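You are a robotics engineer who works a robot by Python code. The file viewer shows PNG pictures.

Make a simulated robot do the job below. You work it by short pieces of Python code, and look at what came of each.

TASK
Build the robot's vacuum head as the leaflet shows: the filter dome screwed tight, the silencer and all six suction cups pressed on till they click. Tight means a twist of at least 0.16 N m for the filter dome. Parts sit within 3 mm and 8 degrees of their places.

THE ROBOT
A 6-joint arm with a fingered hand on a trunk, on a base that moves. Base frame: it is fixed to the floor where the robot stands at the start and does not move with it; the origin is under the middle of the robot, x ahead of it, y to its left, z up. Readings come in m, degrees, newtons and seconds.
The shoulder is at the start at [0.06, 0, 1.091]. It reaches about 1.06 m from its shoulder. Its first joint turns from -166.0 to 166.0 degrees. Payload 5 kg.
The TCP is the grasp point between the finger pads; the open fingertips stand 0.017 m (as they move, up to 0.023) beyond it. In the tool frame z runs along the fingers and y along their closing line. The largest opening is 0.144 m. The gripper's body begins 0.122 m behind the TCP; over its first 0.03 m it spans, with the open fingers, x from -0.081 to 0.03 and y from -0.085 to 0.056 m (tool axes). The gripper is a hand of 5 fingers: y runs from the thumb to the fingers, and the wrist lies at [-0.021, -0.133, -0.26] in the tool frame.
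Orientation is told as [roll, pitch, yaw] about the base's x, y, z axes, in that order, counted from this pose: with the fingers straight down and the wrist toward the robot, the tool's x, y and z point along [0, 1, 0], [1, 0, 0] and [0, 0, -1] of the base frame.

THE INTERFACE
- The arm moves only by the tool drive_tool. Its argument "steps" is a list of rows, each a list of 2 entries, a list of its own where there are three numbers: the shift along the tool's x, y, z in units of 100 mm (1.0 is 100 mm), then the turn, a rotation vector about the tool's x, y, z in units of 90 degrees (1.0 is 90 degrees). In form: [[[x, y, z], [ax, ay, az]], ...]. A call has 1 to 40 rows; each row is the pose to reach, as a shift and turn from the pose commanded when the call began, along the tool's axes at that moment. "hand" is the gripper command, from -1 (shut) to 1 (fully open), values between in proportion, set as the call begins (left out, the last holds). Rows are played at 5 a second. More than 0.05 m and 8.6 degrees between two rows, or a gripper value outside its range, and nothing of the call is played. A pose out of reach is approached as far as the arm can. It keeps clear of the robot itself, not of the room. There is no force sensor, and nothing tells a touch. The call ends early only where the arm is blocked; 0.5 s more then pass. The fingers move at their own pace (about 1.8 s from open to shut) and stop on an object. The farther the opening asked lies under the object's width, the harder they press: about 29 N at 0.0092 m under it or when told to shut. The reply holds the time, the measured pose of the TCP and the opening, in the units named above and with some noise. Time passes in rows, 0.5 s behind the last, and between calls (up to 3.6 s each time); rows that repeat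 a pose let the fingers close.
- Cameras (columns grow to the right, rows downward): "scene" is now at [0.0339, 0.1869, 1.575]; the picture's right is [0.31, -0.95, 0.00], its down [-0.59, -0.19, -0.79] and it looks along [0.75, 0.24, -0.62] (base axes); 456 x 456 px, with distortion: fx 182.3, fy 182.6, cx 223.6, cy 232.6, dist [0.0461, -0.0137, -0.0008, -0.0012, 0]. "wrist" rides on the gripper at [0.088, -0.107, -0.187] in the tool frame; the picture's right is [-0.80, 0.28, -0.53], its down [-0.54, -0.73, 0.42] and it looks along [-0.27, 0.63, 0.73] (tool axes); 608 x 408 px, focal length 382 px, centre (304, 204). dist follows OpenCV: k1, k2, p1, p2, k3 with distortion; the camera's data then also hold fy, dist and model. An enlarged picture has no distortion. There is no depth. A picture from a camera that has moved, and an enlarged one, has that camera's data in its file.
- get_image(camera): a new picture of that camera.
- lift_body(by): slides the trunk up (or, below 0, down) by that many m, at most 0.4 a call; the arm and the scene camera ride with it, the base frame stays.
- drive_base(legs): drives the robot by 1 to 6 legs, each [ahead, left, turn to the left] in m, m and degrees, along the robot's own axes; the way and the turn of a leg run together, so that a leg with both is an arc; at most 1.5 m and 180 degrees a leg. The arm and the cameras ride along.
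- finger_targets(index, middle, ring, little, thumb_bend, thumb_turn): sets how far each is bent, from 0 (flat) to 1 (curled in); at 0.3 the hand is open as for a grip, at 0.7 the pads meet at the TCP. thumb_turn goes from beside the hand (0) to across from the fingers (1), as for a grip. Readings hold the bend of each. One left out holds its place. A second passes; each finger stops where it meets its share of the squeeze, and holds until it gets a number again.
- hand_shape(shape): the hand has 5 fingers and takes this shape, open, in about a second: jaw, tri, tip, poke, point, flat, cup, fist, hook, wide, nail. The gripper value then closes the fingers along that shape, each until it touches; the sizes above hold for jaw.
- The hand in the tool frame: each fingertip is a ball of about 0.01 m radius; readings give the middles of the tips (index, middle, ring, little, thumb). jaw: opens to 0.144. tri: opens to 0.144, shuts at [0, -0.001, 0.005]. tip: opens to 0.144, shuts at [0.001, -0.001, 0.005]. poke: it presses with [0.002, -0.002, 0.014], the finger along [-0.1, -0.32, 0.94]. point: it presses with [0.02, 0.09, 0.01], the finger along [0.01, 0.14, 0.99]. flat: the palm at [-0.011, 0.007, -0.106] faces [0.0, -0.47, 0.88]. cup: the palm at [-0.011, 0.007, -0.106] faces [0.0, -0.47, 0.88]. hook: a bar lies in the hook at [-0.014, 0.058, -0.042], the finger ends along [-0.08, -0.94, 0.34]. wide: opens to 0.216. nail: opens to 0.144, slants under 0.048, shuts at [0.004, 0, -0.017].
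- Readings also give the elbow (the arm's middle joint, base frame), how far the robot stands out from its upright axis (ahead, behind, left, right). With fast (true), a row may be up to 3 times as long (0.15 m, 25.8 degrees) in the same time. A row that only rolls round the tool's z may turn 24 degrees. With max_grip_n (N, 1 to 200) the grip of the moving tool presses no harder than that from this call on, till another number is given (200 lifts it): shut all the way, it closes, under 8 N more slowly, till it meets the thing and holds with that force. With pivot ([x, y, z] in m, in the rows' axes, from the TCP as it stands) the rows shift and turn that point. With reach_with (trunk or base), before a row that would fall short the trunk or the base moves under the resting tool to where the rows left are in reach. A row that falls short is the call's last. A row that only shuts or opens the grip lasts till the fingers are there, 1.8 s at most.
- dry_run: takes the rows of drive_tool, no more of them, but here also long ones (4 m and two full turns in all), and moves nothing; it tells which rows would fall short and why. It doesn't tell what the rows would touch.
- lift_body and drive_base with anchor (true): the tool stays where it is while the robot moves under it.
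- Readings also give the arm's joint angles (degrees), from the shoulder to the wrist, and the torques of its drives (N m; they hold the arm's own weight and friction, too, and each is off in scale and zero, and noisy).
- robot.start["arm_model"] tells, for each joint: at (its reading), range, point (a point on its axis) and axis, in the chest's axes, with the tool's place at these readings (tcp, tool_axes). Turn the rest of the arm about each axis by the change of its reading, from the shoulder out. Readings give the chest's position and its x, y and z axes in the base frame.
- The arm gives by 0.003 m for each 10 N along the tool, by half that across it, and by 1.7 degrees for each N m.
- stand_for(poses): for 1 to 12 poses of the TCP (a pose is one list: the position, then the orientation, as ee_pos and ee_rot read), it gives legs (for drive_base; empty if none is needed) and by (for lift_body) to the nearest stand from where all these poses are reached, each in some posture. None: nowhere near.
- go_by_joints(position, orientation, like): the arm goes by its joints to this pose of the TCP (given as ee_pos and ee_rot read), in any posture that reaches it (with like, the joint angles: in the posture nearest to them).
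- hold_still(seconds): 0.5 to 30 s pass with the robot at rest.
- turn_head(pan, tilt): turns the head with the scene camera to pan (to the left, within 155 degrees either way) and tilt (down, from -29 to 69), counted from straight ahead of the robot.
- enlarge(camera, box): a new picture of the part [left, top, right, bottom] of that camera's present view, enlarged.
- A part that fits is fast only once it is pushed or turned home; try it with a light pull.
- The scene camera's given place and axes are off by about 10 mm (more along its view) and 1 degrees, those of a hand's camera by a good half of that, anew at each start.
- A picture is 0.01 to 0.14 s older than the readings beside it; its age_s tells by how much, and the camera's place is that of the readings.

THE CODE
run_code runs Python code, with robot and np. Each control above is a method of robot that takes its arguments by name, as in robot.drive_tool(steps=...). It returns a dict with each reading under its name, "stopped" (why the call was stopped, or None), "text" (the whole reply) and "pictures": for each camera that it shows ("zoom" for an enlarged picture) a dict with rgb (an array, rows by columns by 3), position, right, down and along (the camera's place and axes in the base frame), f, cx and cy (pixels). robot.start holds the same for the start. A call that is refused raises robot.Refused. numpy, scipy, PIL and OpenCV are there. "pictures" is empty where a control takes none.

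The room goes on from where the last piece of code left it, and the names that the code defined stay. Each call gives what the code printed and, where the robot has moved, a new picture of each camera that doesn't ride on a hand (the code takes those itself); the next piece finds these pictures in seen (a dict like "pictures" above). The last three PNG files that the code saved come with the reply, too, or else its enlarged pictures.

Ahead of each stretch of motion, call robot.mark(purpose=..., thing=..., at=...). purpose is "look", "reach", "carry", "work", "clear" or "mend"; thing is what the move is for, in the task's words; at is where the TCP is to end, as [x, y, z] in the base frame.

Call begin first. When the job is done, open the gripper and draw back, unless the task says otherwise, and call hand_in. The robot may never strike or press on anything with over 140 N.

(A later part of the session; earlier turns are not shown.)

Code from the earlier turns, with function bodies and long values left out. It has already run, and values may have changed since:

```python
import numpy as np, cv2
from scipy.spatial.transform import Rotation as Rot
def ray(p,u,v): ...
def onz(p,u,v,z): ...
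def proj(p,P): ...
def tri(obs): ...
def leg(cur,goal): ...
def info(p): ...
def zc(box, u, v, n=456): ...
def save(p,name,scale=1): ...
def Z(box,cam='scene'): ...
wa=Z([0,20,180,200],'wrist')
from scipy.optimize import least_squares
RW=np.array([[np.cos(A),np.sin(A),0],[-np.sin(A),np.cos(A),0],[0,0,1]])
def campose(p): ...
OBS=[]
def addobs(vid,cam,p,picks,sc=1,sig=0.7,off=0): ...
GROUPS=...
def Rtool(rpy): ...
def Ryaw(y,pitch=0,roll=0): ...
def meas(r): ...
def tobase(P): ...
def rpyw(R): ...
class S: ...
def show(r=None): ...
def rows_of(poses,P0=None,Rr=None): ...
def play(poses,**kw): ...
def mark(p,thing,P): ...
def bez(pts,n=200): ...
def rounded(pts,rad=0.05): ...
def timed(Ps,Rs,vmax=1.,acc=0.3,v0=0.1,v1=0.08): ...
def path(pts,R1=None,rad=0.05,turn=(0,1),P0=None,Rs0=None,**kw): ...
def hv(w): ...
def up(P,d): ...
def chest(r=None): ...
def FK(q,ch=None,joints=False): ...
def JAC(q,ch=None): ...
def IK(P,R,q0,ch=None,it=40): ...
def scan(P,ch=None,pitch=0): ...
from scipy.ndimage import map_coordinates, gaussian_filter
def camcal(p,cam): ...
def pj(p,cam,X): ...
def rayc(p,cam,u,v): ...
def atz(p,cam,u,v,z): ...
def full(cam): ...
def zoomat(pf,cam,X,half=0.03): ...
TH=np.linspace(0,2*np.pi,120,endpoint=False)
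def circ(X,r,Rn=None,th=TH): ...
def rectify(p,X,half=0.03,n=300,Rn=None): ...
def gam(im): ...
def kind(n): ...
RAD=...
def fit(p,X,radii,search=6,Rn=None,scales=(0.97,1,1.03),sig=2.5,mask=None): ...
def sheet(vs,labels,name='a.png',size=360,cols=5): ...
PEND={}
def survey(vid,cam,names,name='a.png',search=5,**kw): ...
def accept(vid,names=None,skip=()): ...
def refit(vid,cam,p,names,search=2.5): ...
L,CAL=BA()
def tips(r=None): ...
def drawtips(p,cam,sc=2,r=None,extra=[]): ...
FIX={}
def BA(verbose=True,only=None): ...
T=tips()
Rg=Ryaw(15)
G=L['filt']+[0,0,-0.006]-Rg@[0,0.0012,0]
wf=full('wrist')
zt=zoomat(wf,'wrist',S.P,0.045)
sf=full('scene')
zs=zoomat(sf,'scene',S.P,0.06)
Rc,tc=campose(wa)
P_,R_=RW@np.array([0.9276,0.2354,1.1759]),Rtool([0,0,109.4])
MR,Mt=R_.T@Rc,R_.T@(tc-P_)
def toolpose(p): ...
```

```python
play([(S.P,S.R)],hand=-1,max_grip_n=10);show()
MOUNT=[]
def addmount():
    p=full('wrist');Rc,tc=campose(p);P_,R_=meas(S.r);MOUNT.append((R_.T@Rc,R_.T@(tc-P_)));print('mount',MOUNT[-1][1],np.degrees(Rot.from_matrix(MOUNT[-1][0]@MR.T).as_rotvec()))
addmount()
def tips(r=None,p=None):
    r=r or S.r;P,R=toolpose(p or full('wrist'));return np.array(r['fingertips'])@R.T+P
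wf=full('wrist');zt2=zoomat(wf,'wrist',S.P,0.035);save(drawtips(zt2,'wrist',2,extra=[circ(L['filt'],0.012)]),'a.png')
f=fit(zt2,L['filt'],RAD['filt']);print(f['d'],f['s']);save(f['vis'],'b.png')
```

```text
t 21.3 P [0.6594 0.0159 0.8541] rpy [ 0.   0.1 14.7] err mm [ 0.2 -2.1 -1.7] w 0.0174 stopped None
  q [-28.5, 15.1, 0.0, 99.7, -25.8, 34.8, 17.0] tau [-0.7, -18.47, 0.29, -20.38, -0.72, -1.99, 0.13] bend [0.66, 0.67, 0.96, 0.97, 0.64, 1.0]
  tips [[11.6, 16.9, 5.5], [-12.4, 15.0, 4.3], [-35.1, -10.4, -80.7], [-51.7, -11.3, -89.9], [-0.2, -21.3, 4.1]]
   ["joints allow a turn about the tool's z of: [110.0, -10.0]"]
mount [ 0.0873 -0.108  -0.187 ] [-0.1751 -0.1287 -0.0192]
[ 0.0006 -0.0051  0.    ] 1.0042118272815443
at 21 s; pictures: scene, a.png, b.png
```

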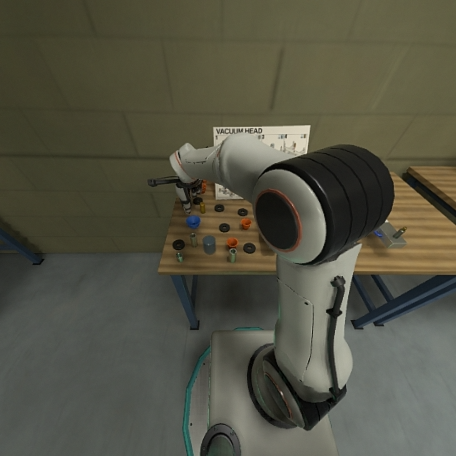

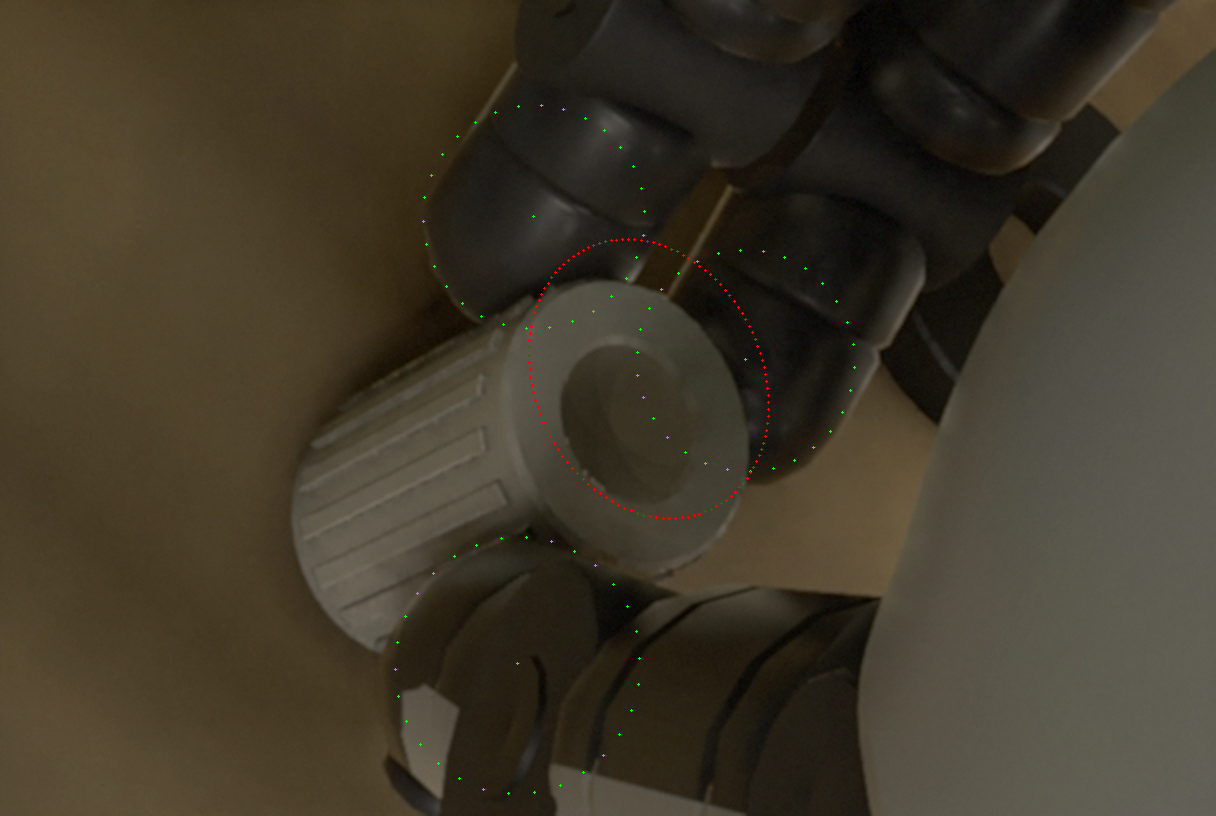

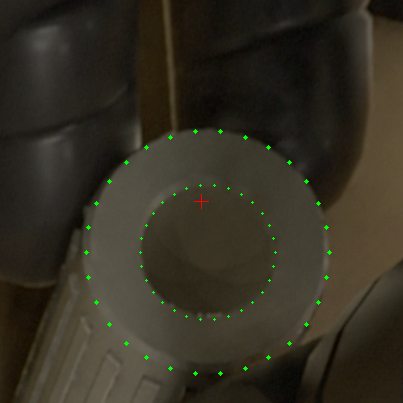

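```python
from scipy.ndimage import distance_transform_edt
PROF={}
def cyl(r,h,c=0.6): return [(r-c,0),(r,-c),(r,-h+c),(r-c,-h)]
PROF['filt']=dict(prof=[(11.7,0),(12.2,-.6),(12.2,-4),(12.7,-4.5),(12.7,-31),(12.2,-32),(12.2,-34)],top=[6.7])
def tiltR(a): return Rot.from_rotvec([a[0],a[1],0]).as_matrix()
def contour(p,M,X,Rn):
    pr=np.array(M['prof'],float)/1000;H,W=p['rgb'].shape[:2];pad=200;ss=2
    mask=np.zeros(((H+2*pad)*ss,(W+2*pad)*ss),np.uint8);th=np.linspace(0,2*np.pi,240,endpoint=False)
    ring=lambda r,z:np.stack([r*np.cos(th),r*np.sin(th),0*th+z],1)
    pts=[]
    for (r0,z0),(r1,z1) in zip(pr[:-1],pr[1:]):
        uv=pj(p,p['cam'],np.vstack([ring(r0,z0),ring(r1,z1)])@Rn.T+X)
        cv2.fillConvexPoly(mask,cv2.convexHull(np.round((uv+pad)*ss*16).astype(np.int32)),1,shift=4)
        k=max(1,int(np.hypot(r1-r0,z1-z0)/0.0005))
        for t in np.arange(k+1)/k: pts.append(ring(r0+(r1-r0)*t,z0+(z1-z0)*t))
    pts=np.vstack(pts);uv=pj(p,p['cam'],pts@Rn.T+X)
    c=max(cv2.findContours(mask,cv2.RETR_EXTERNAL,cv2.CHAIN_APPROX_NONE)[0],key=len)[:,0]/ss-pad
    st=max(1,len(c)//200);idx=np.arange(0,len(c),st);tg=c[(idx+8)%len(c)]-c[idx-8];nr=np.stack([tg[:,1],-tg[:,0]],1);nr/=np.linalg.norm(nr,axis=1)[:,None]+1e-9
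    if np.mean(((c[idx]-c.mean(0))*nr).sum(1))<0: nr=-nr
    from scipy.spatial import cKDTree
    j=cKDTree(uv).query(c[idx]+nr*1.0)[1];Q=[pts[j]];N=[nr]
    for r in M.get('top',[]):
        r,z=(r,0) if np.isscalar(r) else r
        q=ring(r/1000,z/1000)[::4];u=pj(p,p['cam'],q@Rn.T+X);tg=np.roll(u,-1,0)-np.roll(u,1,0);n=np.stack([tg[:,1],-tg[:,0]],1);Q.append(q);N.append(n/np.linalg.norm(n,axis=1)[:,None])
    return np.vstack(Q),np.vstack(N)
def edges(p,uv,N,rng,sig=1.2):
    key=('sm',sig)
    if key not in p: p[key]=gaussian_filter(np.sqrt(np.asarray(p['rgb'],float)),(sig,sig,0))
    f=p[key];s=np.arange(-rng,rng+0.01,0.5);Tn=np.stack([-N[:,1],N[:,0]],1);prof=0
    for t in (-2,0,2):
        xy=uv[:,None]+N[:,None]*s[None,:,None]+Tn[:,None]*t
        prof=prof+np.stack([map_coordinates(f[...,k],[xy[...,1],xy[...,0]],order=1,mode='nearest') for k in range(3)],-1)/3
    g=np.linalg.norm(np.gradient(prof,0.5,axis=1),axis=-1)
    loc=np.zeros_like(g,bool);loc[:,1:-1]=(g[:,1:-1]>=g[:,:-2])&(g[:,1:-1]>g[:,2:])
    sc=g/(g+0.12)*loc*np.exp(-0.5*(s/(0.7*rng))**2);i=sc.argmax(1);gi=g[np.arange(len(g)),i]
    H,W=f.shape[:2];ok=(gi>0.035)&(uv[:,0]>2)&(uv[:,0]<W-3)&(uv[:,1]>2)&(uv[:,1]<H-3)&loc[np.arange(len(g)),i]
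    return s[i],np.where(ok,gi/(gi+0.08),0)
def track(ps,M,X,a=(0,0),sX=(5e-3,5e-3,1e-3),sa=0.1,X0=None,a0=None,stretch=False,rngs=(2.0,1.5,1.0,0.7,0.5,0.5),occ=None):
    ps=ps if isinstance(ps,list) else [ps]
    x=np.r_[X,a,0.,0.];x0=np.r_[X if X0 is None else X0,a if a0 is None else a0,0,0];sp=np.r_[sX,sa,sa,(0.1,0.05) if stretch else (1e-6,1e-6)]
    def mdl(Q,x): return (Q*[1+x[6],1+x[6],1+x[5]])@tiltR(x[3:5]).T+x[:3]
    for rg in rngs:
        D=[]
        for p in ps:
            R,t=camcal(p,p['cam']);k=p['f']/((x[:3]-t)@R[:,2])/1000
            Ms=dict(M,prof=[(r*(1+x[6]),z*(1+x[5])) for r,z in M['prof']],top=[(r*(1+x[6])) if np.isscalar(r) else (r[0]*(1+x[6]),r[1]*(1+x[5])) for r in M.get('top',[])])
            Q,N=contour(p,Ms,x[:3],tiltR(x[3:5]));Q=Q/[1+x[6],1+x[6],1+x[5]];uv=pj(p,p['cam'],mdl(Q,x))
            d,w=edges(p,uv,N,max(2.,rg*k))
            if occ is not None: w=w*occ(p,mdl(Q,x),uv)
            D.append((p,Q,N,uv+N*d[:,None],w,k))
        def res(x): return np.concatenate([((pj(p,p['cam'],mdl(Q,x))-E)*N).sum(1)/k*w/(0.25*rg+0.05) for p,Q,N,E,w,k in D])
        for it in range(4):
            r_=res(x);wt=1/(1+r_**2)
            J=np.stack([(res(x+np.eye(7)[i]*1e-5)-r_)/1e-5 for i in range(7)],1)
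            Hh=0.1*(J.T*wt)@J+np.diag(1/sp**2);x=x-np.linalg.solve(Hh,0.1*(J.T*wt)@r_+(x-x0)/sp**2)
    vis=[]
    for p,Q,N,E,w,k in D:
        uv=pj(p,p['cam'],mdl(Q,x));e=((uv-E)*N).sum(1)/k;good=(w>0)&(np.abs(e)<0.25);sc=2
        im=cv2.resize(gam(p['rgb']),None,fx=sc,fy=sc,interpolation=cv2.INTER_CUBIC)
        for (u,v),g in zip(uv,good): cv2.circle(im,(int((u+.5)*sc),int((v+.5)*sc)),1,(0,255,0) if g else (255,0,0),-1)
        vis.append(im)
    return dict(X=x[:3],a=x[3:5],Rn=tiltR(x[3:5]),st=x[5:],vis=vis,good=good.mean(),sd=np.sqrt(np.diag(np.linalg.inv(Hh))))
t=track(zt,PROF['filt'],L['filt'],sX=(2e-3,2e-3,1e-4),sa=1e-4,stretch=True);print(t['X'],t['st'],t['good']);save(t['vis'][0],'a.png')
PROF['filt']['prof']=[(r*(1+t['st'][1]),z*(1+t['st'][0])) for r,z in PROF['filt']['prof']];print(PROF['filt'])
t2=track(zt2,PROF['filt'],f['X']);print(t2['X'],np.degrees(t2['a']),t2['good'],t2['sd']);save(t2['vis'][0],'b.png')
```

```text
[0.6595 0.02   0.8618] [ 0.1078 -0.009 ] 0.65
{'prof': [(np.float64(11.59470919964401), np.float64(0.0)), (np.float64(12.09020959279119), np.float64(-0.664674015729563)), (np.float64(12.09020959279119), np.float64(-4.4311601048637534)), (np.float64(12.585709985938369), np.float64(-4.985055117971722)), (np.float64(12.585709985938369), np.float64(-34.34149081269409)), (np.float64(12.09020959279119), np.float64(-35.44928083891003)), (np.float64(12.09020959279119), np.float64(-37.6648608913419))], 'top': [6.7]}
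[0.6597 0.0144 0.8624] [-1.6314  0.9656] 0.726962457337884 [0.0003 0.0006 0.0007 0.0094 0.0074 0.     0.    ]
at 21 s; pictures: a.png, b.png
```

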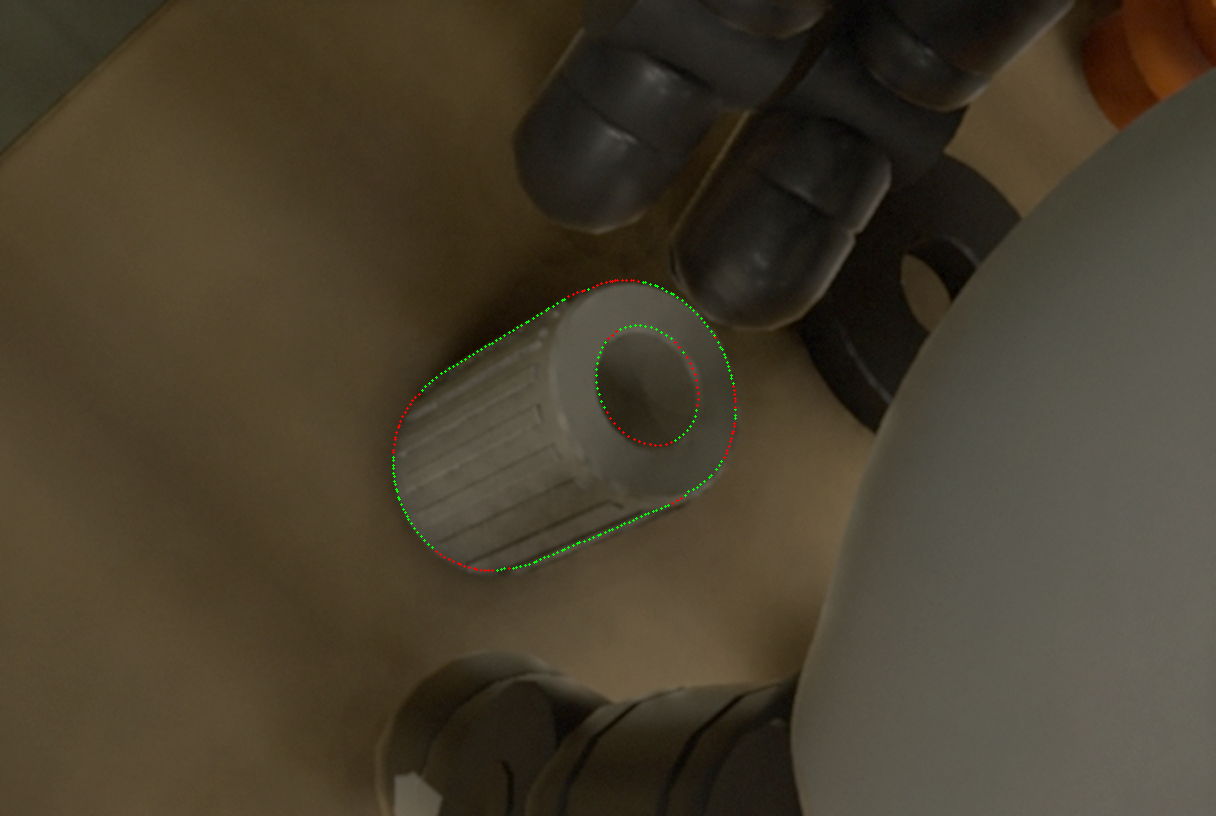

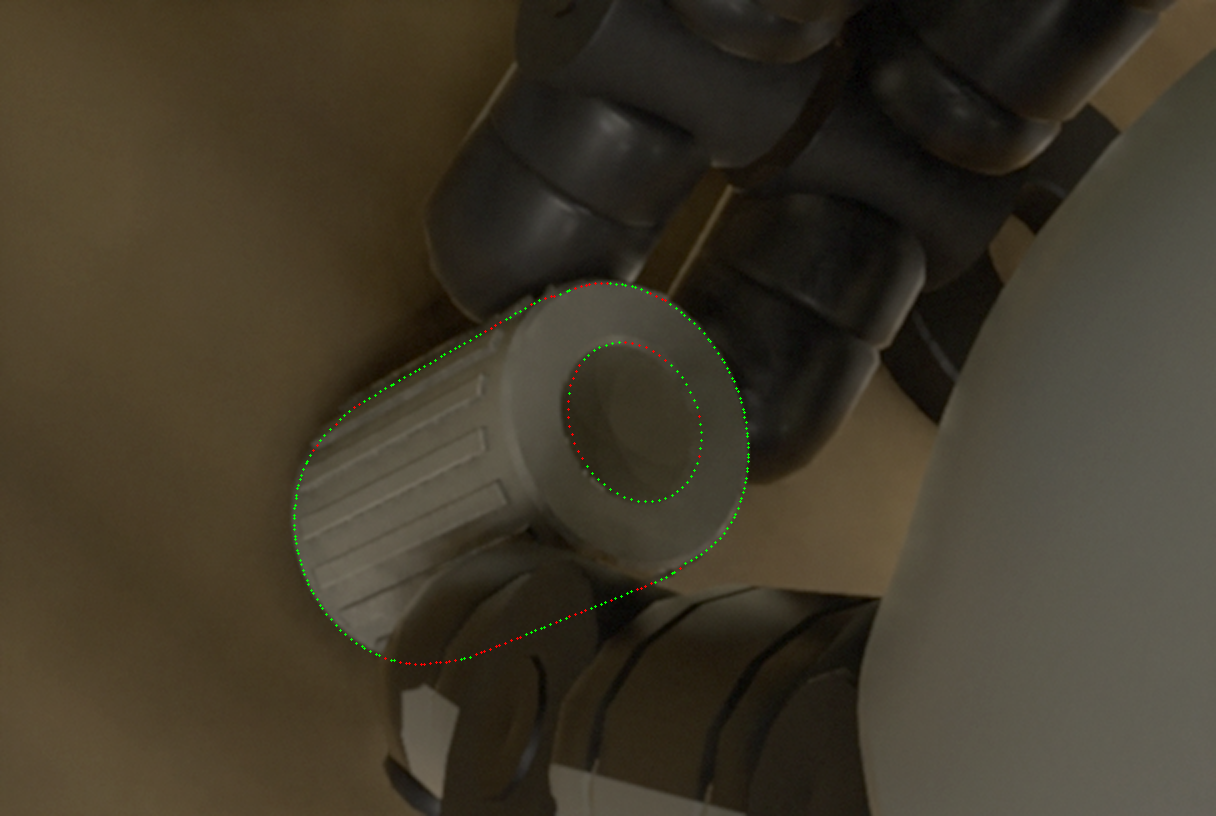

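```python
def hold(t,p):  # part pose in the tool frame
    P,R=toolpose(p);S.hX=R.T@(t['X']-P);S.hA=R.T@t['Rn'][:,2];print('in hand',np.round(S.hX*1000,1),'tilt deg',np.round(np.degrees(S.hA[:2]),1))
hold(t2,zt2)
# redo the fingertip fixes with the camera-derived pose, add the close view of the standing filter
P5,R5=toolpose(PEND['w5']['filt']['p']);T5=np.array([[11.8,35.3,6.2],[-12.2,35.6,5.0],[0.2,-36.4,4.1]])/1000@R5.T+P5
for k,i in(('ti',0),('tm',1),('tt',2)): FIX[k]=(T5[i],0.0008)
PEND['w6']={'filt':fit(zt,L['filt'],RAD['filt'],2)};accept('w6');BA(only=['filt','pfil']);hold(track(zt2,PROF['filt'],f['X']),zt2)
Rp=Ryaw(-10);H=L['pfil']+[0,0,0.0375+0.036]-Rp@S.hX
mark('carry','filter cartridge',H)
ps=path([up(S.P,0.17),up(H,0.02),H],Rp,rad=[0.11,0.03],turn=(0.1,0.95));print(len(ps),H)
play(ps);show()
wf=full('wrist');print(toolpose(wf)[0]-S.P);save(wf,'a.png',2)
sf=full('scene');zs=zoomat(sf,'scene',L['pfil']+[0,0,0.03],0.06);save(gam(zs['rgb']),'b.png',2)
```

```text
in hand [ 1.5 -2.6 -6.7] tilt deg [-1.5  1.4]
BA rms 0.59 []
cal [-6.  16.4 -2.3 -1.5  8.9  7.3  1.1 -3.1  5.2  3.1 -1.6  8.7] sd [1.5 2.7 2.4 2.3 1.3 2.  3.  2.3 2.4 0.9 1.  1.8]
  filt [0.6584 0.0201 0.862 ] [0.7 1.2 1.7]
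  pfil [ 1.0877 -0.098   0.9393] [1.4 1.8 2. ]
in hand [ 2.3 -1.7 -7.1] tilt deg [-0.4  0.9]
16 [ 1.0902 -0.0967  1.0058]
t 25.7 P [ 1.091  -0.0981  1.0054] rpy [ -0.1  -0.1 -10.2] err mm [ 0.8 -1.4 -0.4] w 0.0156 stopped None
  q [20.7, -16.0, 0.0, 112.3, -6.3, 55.2, -28.8] tau [-1.51, -8.79, 0.53, -20.99, 0.58, -1.83, 0.17] bend [0.66, 0.69, 1.0, 1.0, 0.65, 1.0]
  tips [[11.5, 17.2, 5.9], [-13.1, 13.6, 4.6], [-35.8, -6.2, -93.5], [-53.7, -6.9, -99.2], [-0.2, -21.3, 4.1]]
   ["joints allow a turn about the tool's z of: [140.0, -100.0]"]
[ 0.0008 -0.0014 -0.0001]
at 26 s; pictures: scene, a.png, b.png
```

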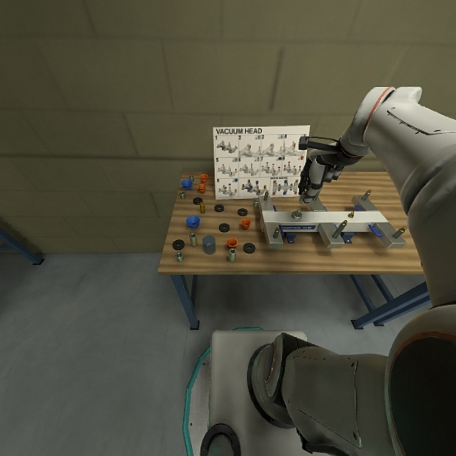

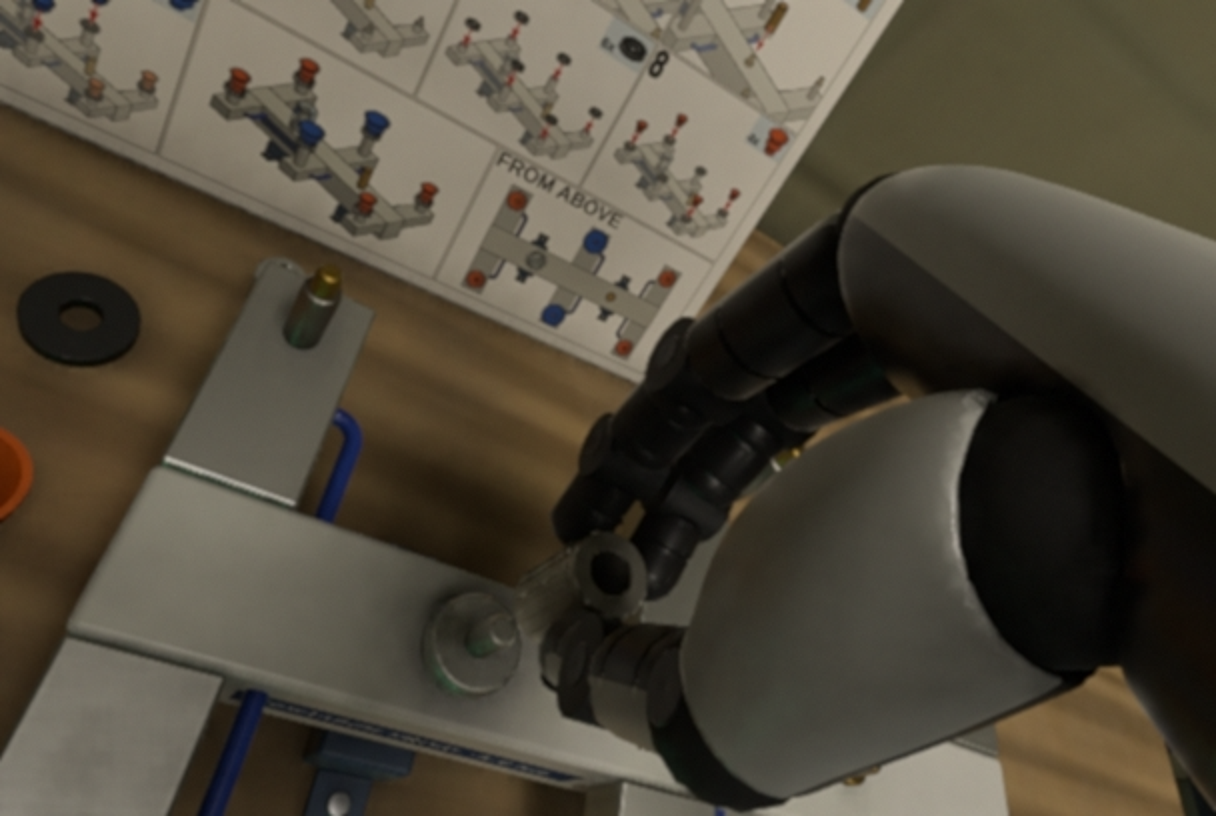

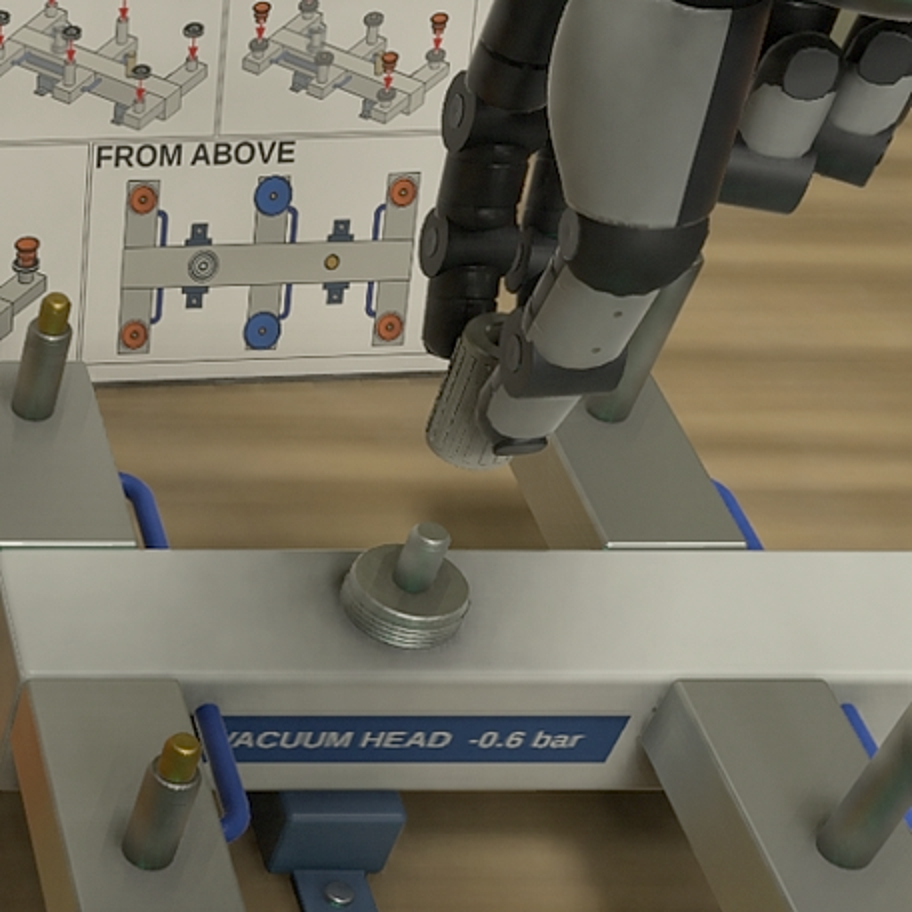

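```python
za=Z([210,124,286,200]);zb=Z([240,122,316,198])
save(np.hstack([za['rgb'],zb['rgb']]),'a.png',2.1)
zw=zoomat(wf,'wrist',L['pfil']+[0,0,0.02],0.04);save(gam(zw['rgb']),'b.png',2)
zp=zoomat(wf,'wrist',L['pFL']-[0,0,0.02],0.03);save(gam(zp['rgb']),'c.png',2)
```

```text
at 26 s; pictures: a.png, b.png, c.png
```

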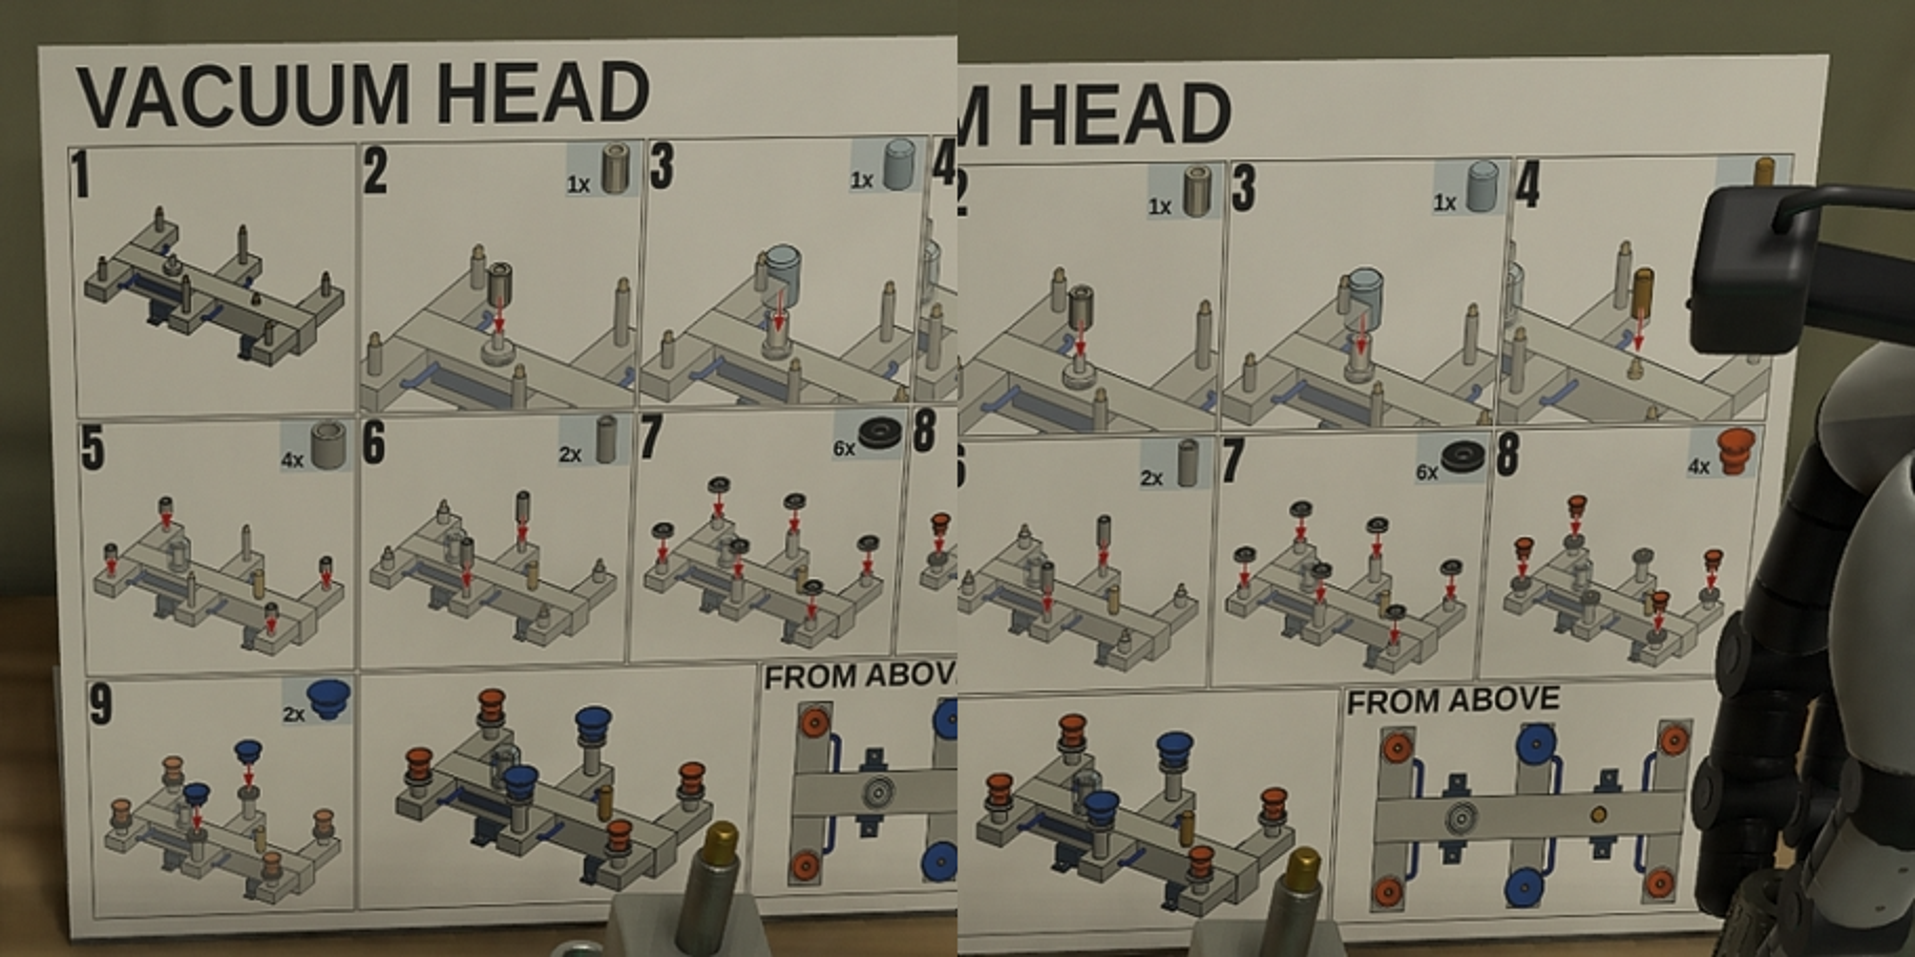

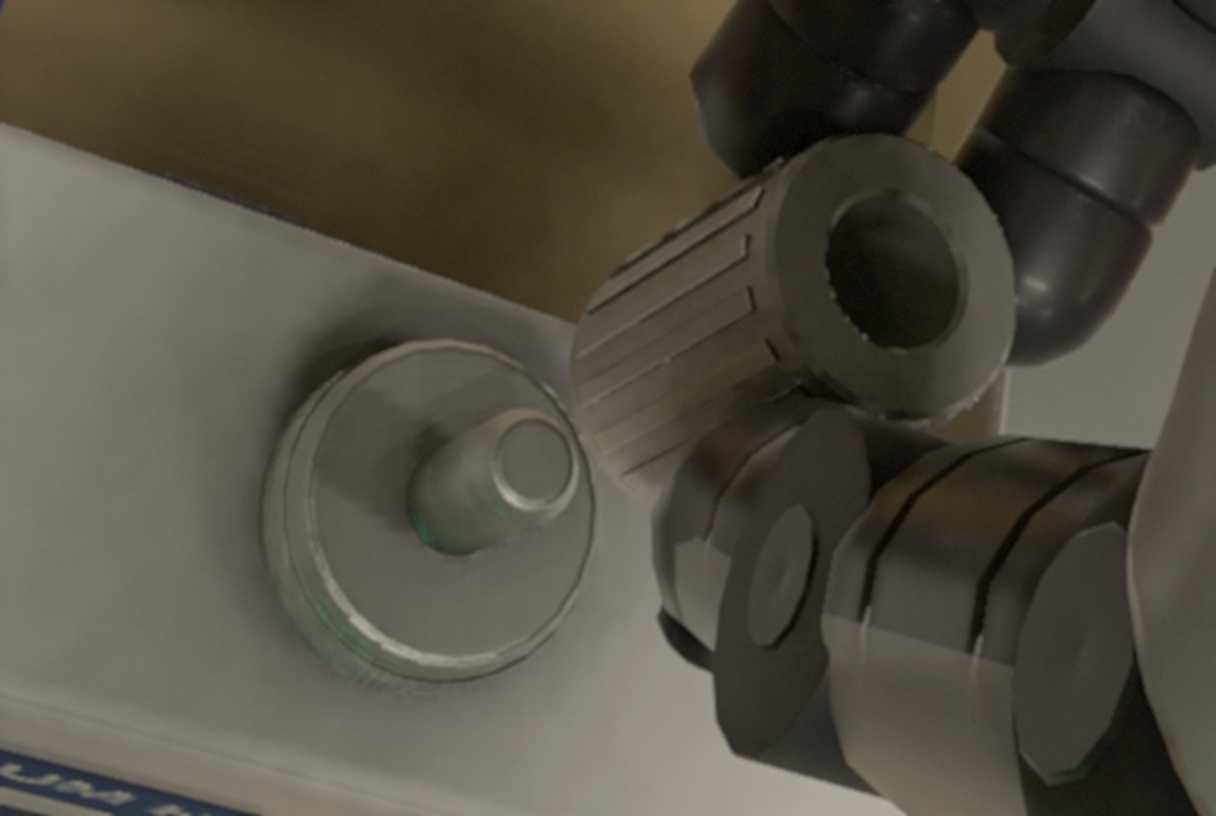

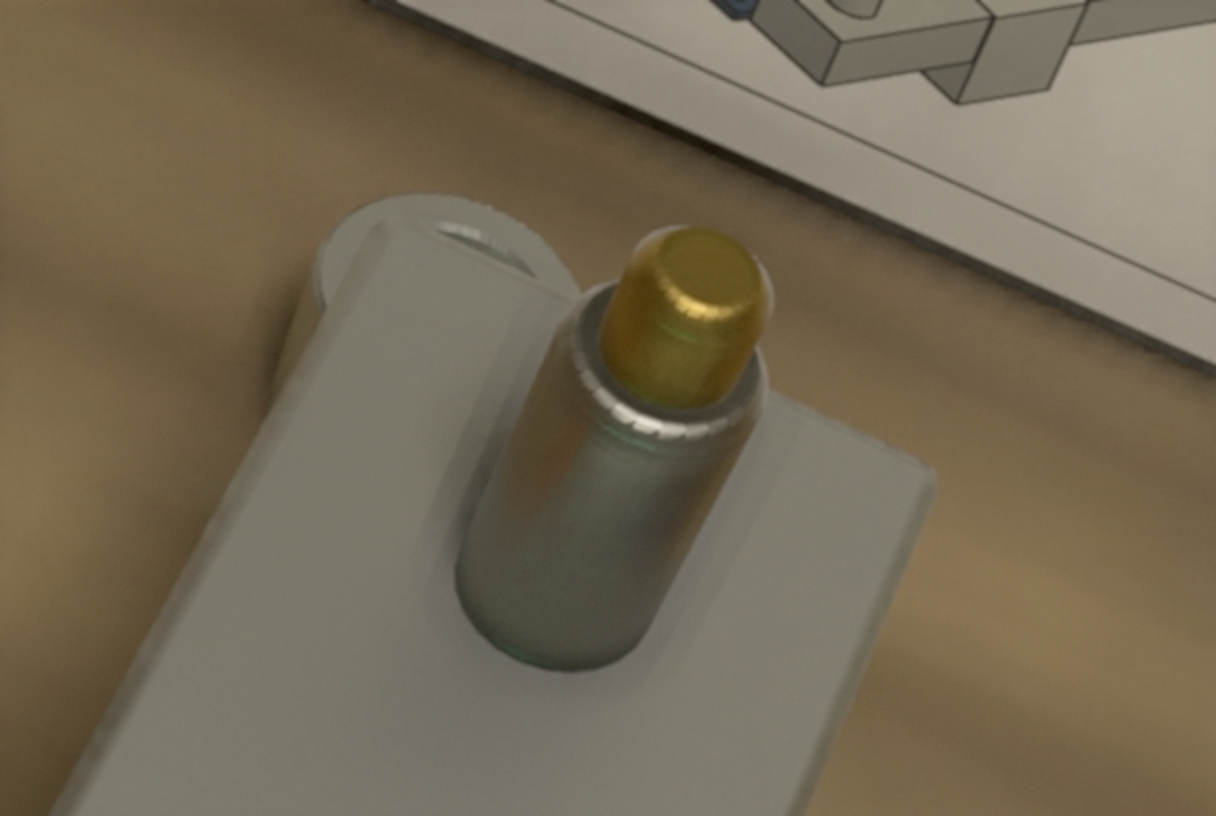

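```python
def post(h): return dict(prof=[(3.6,0),(5,-1.6),(5,-11),(6.4,-11.01),(7,-11.7),(7,-h)],top=[3.6])
PROF['p']=post(43);PROF['pM']=post(72)
PROF['pfil']=dict(prof=[(4.4,0),(5.6,-1.2),(5.6,-17),(16.5,-17.01),(17.7,-18),(17.7,-27)],top=[4.4])
def side(p,X,half=0.04,n=800):
    R,t=camcal(p,p['cam']);d=X-t;d[2]=0;d/=np.linalg.norm(d);e=np.cross(d,[0,0,1.]);Rn=np.stack([e,[0,0,1.],-d],1)
    im=gam(rectify(p,X-[0,0,half*0.6],half,n,Rn)).copy()
    for k in range(-8,9):
        y=int(n/2-half*0.6/half*n/2+k*0.01/half*n/2)
        cv2.line(im,(n//2-8,y),(n//2+8,y),(0,255,0),1);cv2.putText(im,str(-k*10),(n//2+10,y),0,0.4,(0,255,0))
    for k in range(-3,4): cv2.line(im,(int(n/2+k*0.01/half*n/2),0),(int(n/2+k*0.01/half*n/2),20),(0,255,0),1)
    return im
save(np.hstack([side(zp,L['pFL']),side(zw,L['pfil'])]),'a.png')
t=track(zp,PROF['p'],L['pFL'],sX=(3e-3,3e-3,1e-4),sa=1e-4,stretch=True);print(t['X']-L['pFL'],t['st'],t['good'])
t3=track(zw,PROF['pfil'],L['pfil'],sX=(3e-3,3e-3,1e-4),sa=1e-4,stretch=True);print(t3['X']-L['pfil'],t3['st'],t3['good'])
save(t['vis'][0],'b.png');save(t3['vis'][0],'c.png')
```

```text
[ 0.001  -0.0001  0.    ] [0.0059 0.0883] 0.6115107913669064
[ 0.001  -0.0004  0.    ] [ 0.0967 -0.0043] 0.7483221476510067
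at 26 s; pictures: a.png, b.png, c.png
```

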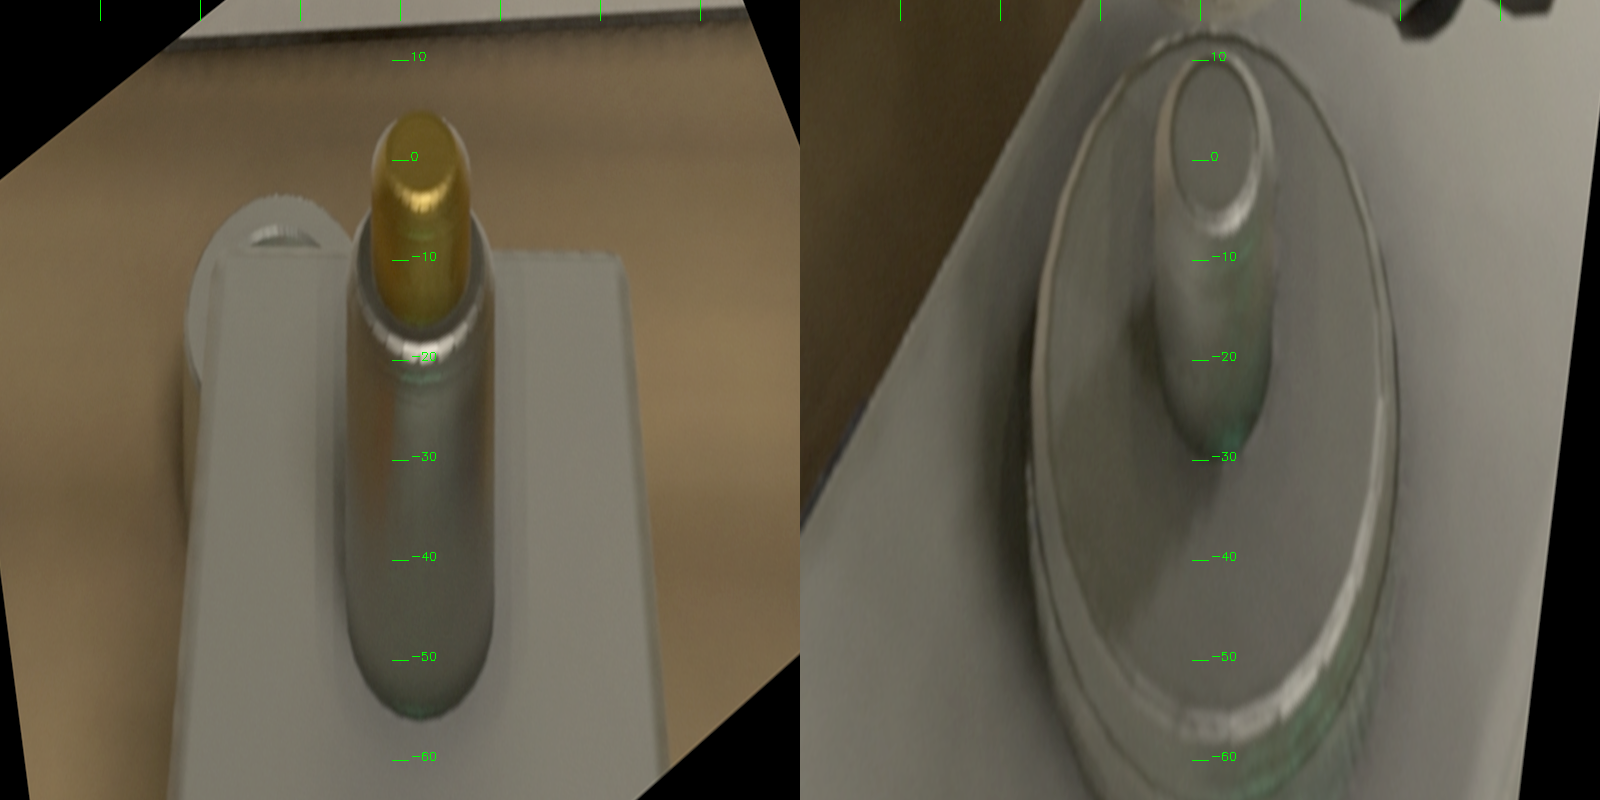

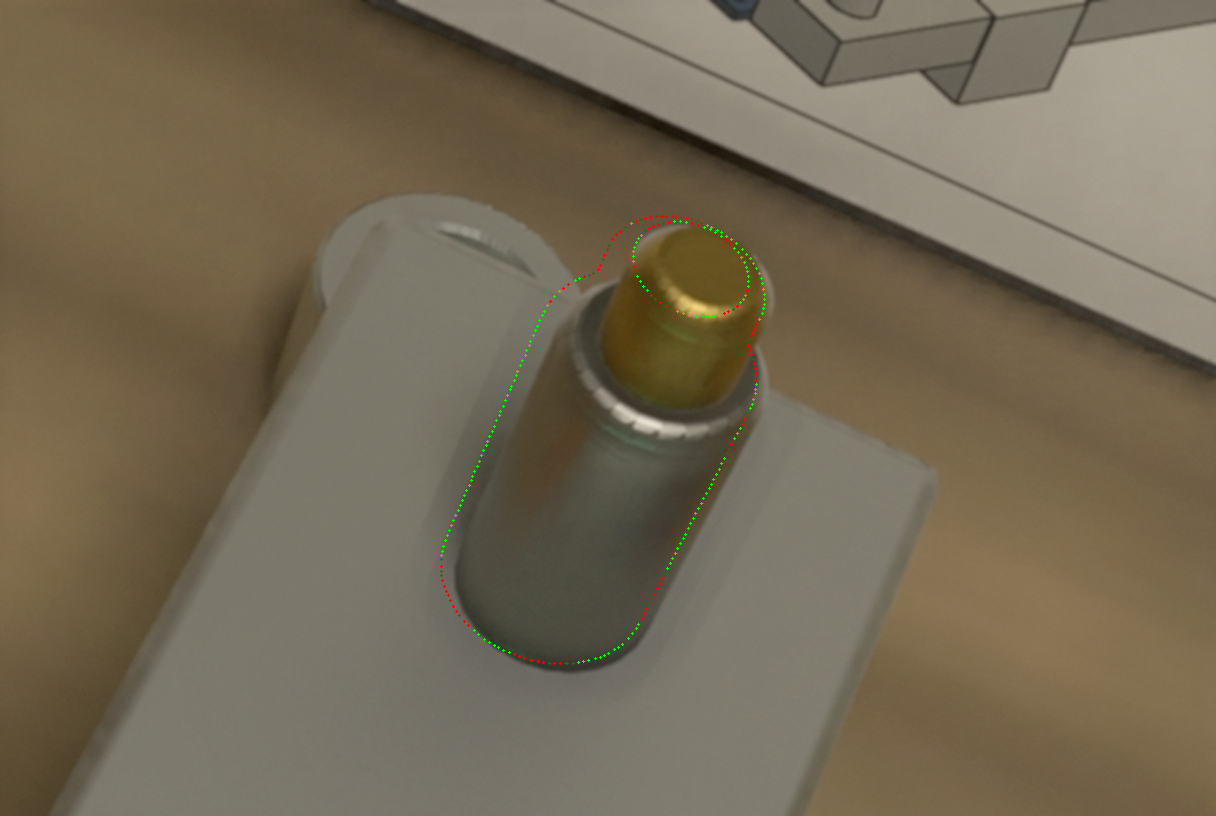

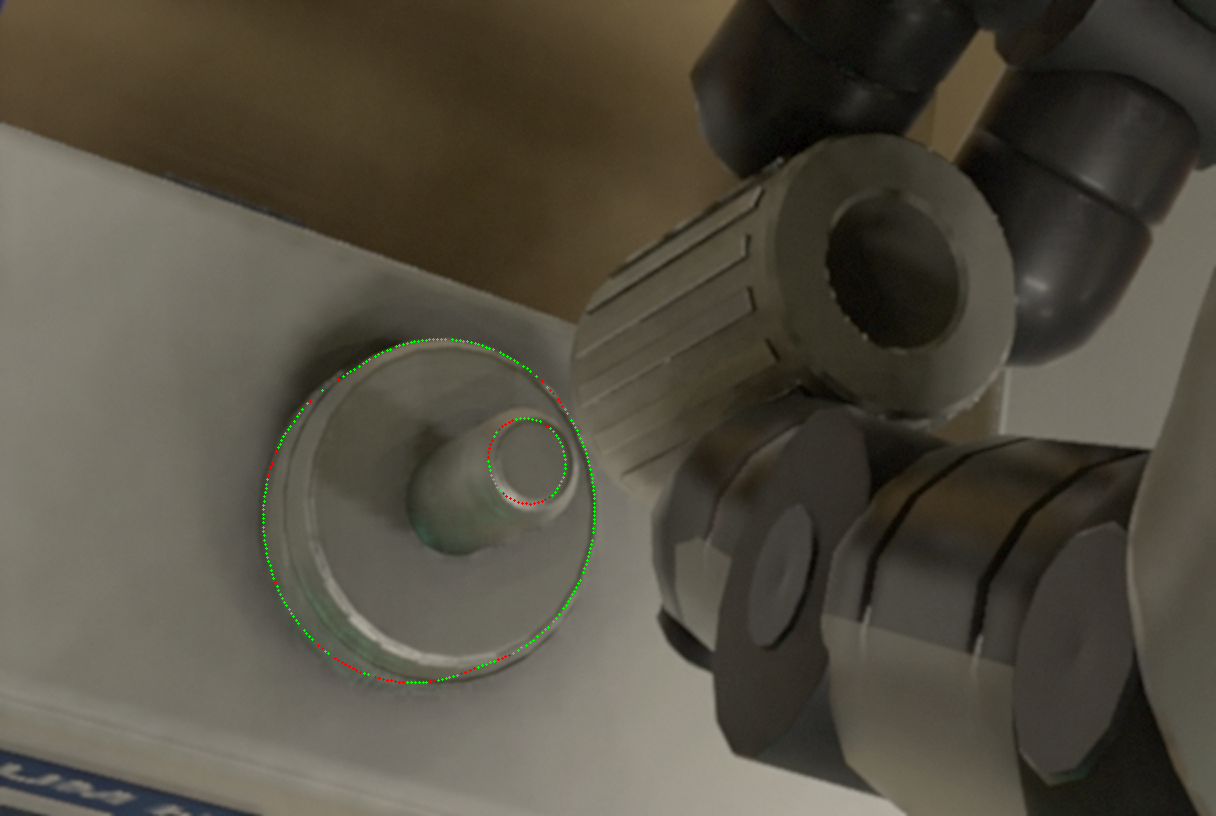

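```python
def post(h): return dict(prof=[(3.5,0),(4.5,-.7),(4.95,-1.7),(4.95,-12),(6.5,-12.01),(7.15,-12.5),(7.4,-13.4),(7.4,-h)],top=[3.5])
PROF['p']=post(45.5);PROF['pM']=post(74.5)
PROF['pfil']=dict(prof=[(4.4,0),(5.5,-.7),(6,-1.7),(6,-21),(16.8,-21.01),(18,-22),(18,-31)],top=[4.4,(17,-21)])
def coarse(p,M,X,a=(0,0),search=4):
    R,t=camcal(p,p['cam']);dep=(X-t)@R[:,2];k=p['f']/dep/1000
    Q,N=contour(p,M,X,tiltR(a));uv=pj(p,p['cam'],Q@tiltR(a).T+X)
    f=gaussian_filter(np.sqrt(np.asarray(p['rgb'],float)),(1.3,1.3,0));gx=np.gradient(f,axis=1);gy=np.gradient(f,axis=0)
    A_,B_,C_=(gx*gx).sum(2),(gx*gy).sum(2),(gy*gy).sum(2);H,W=A_.shape
    g=np.arange(-round(search*k),round(search*k)+1,1 if k<5 else 2);dx,dy=[m.ravel() for m in np.meshgrid(g,g)]
    u=np.clip(np.round(uv[:,0]).astype(int)[None]+dx[:,None].astype(int),0,W-1);v=np.clip(np.round(uv[:,1]).astype(int)[None]+dy[:,None].astype(int),0,H-1)
    rad=A_[v,u]*N[:,0]**2+2*B_[v,u]*N[:,0]*N[:,1]+C_[v,u]*N[:,1]**2;tan=A_[v,u]+C_[v,u]-rad
    gg=np.sqrt(np.maximum(rad-3*tan,0));sc=(gg/(gg+0.12)).mean(1);i=sc.argmax()
    u0,v0=pj(p,p['cam'],X)[0];return atz(p,p['cam'],u0+dx[i],v0+dy[i],X[2])
def model(n):
    if n in PROF: return PROF[n]
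    if n[0]=='p': return PROF['pM' if n[2]=='M' else 'p']
    return PROF[n[0]]
def locate(p,n,X=None,search=4,**kw):
    X=L[n] if X is None else X;X1=coarse(p,model(n),X,search=search)
    t=track(p,model(n),X1,sX=(3e-3,3e-3,1e-5),sa=1e-5,rngs=(0.8,0.5,0.4),**kw)
    t.update(p=p,uv=pj(p,p['cam'],t['X'])[0],d=t['X']-X,score=t['good'])
    R,c=camcal(p,p['cam']);k=p['f']/((X-c)@R[:,2]);pr=np.array(model(n)['prof']);hh=-pr[:,1].min()/1000
    u,v=(pj(p,p['cam'],t['X']-[0,0,hh/2])[0]+.5)*2;h=int(2*k*(max(pr[:,0].max()/1000,hh*0.45)+0.008))
    im=cv2.copyMakeBorder(t['vis'][0],h+400,h+400,h+400,h+400,cv2.BORDER_CONSTANT);u=int(u)+h+400;v=int(v)+h+400
    t['big']=t['vis'][0];t['vis']=im[v-h:v+h,u-h:u+h].copy();return t
def survey2(vid,cam,names,search=4):
    pf=full(cam);out=PEND.setdefault(vid,{})
    for n in names:
        pr=np.array(model(n)['prof']);hh=-pr[:,1].min()/1000
        z=zoomat(pf,cam,L[n]-[0,0,hh/2],max(pr[:,0].max()/1000,hh*0.5)+0.008)
        if z is None: continue
        out[n]=f=locate(z,n,search=search);print(' ',n,np.round(f['d'][:2]*1000,1),'%.2f'%f['score'],end=';')
    print();return out
def sheetv(vids,name='a.png',**kw):
    al=[(v+' '+n,f) for v in vids for n,f in PEND[v].items()]
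    sheet([f['vis'] for _,f in al],[n+' %.2f'%f['score'] for n,f in al],name,**kw)
survey2('w7','wrist',['pFL','pfil']);survey2('s7','scene',['pFL','pNL','pfil','pNM','pFR','pNR'])
sheetv(['w7','s7'],size=450,cols=4)
```

```text
pFL [2.1 0.6] 0.81;  pfil [ 1.8 -0.3] 0.89;
  pFL [1.  1.3] 0.59;  pNL [0.7 1. ] 0.55;  pfil [0.8 0.3] 0.15;  pNM [2.  1.7] 0.61;  pFR [2.9 2.3] 0.54;  pNR [2.7 1.5] 0.56;
at 26 s; pictures: a.png
```

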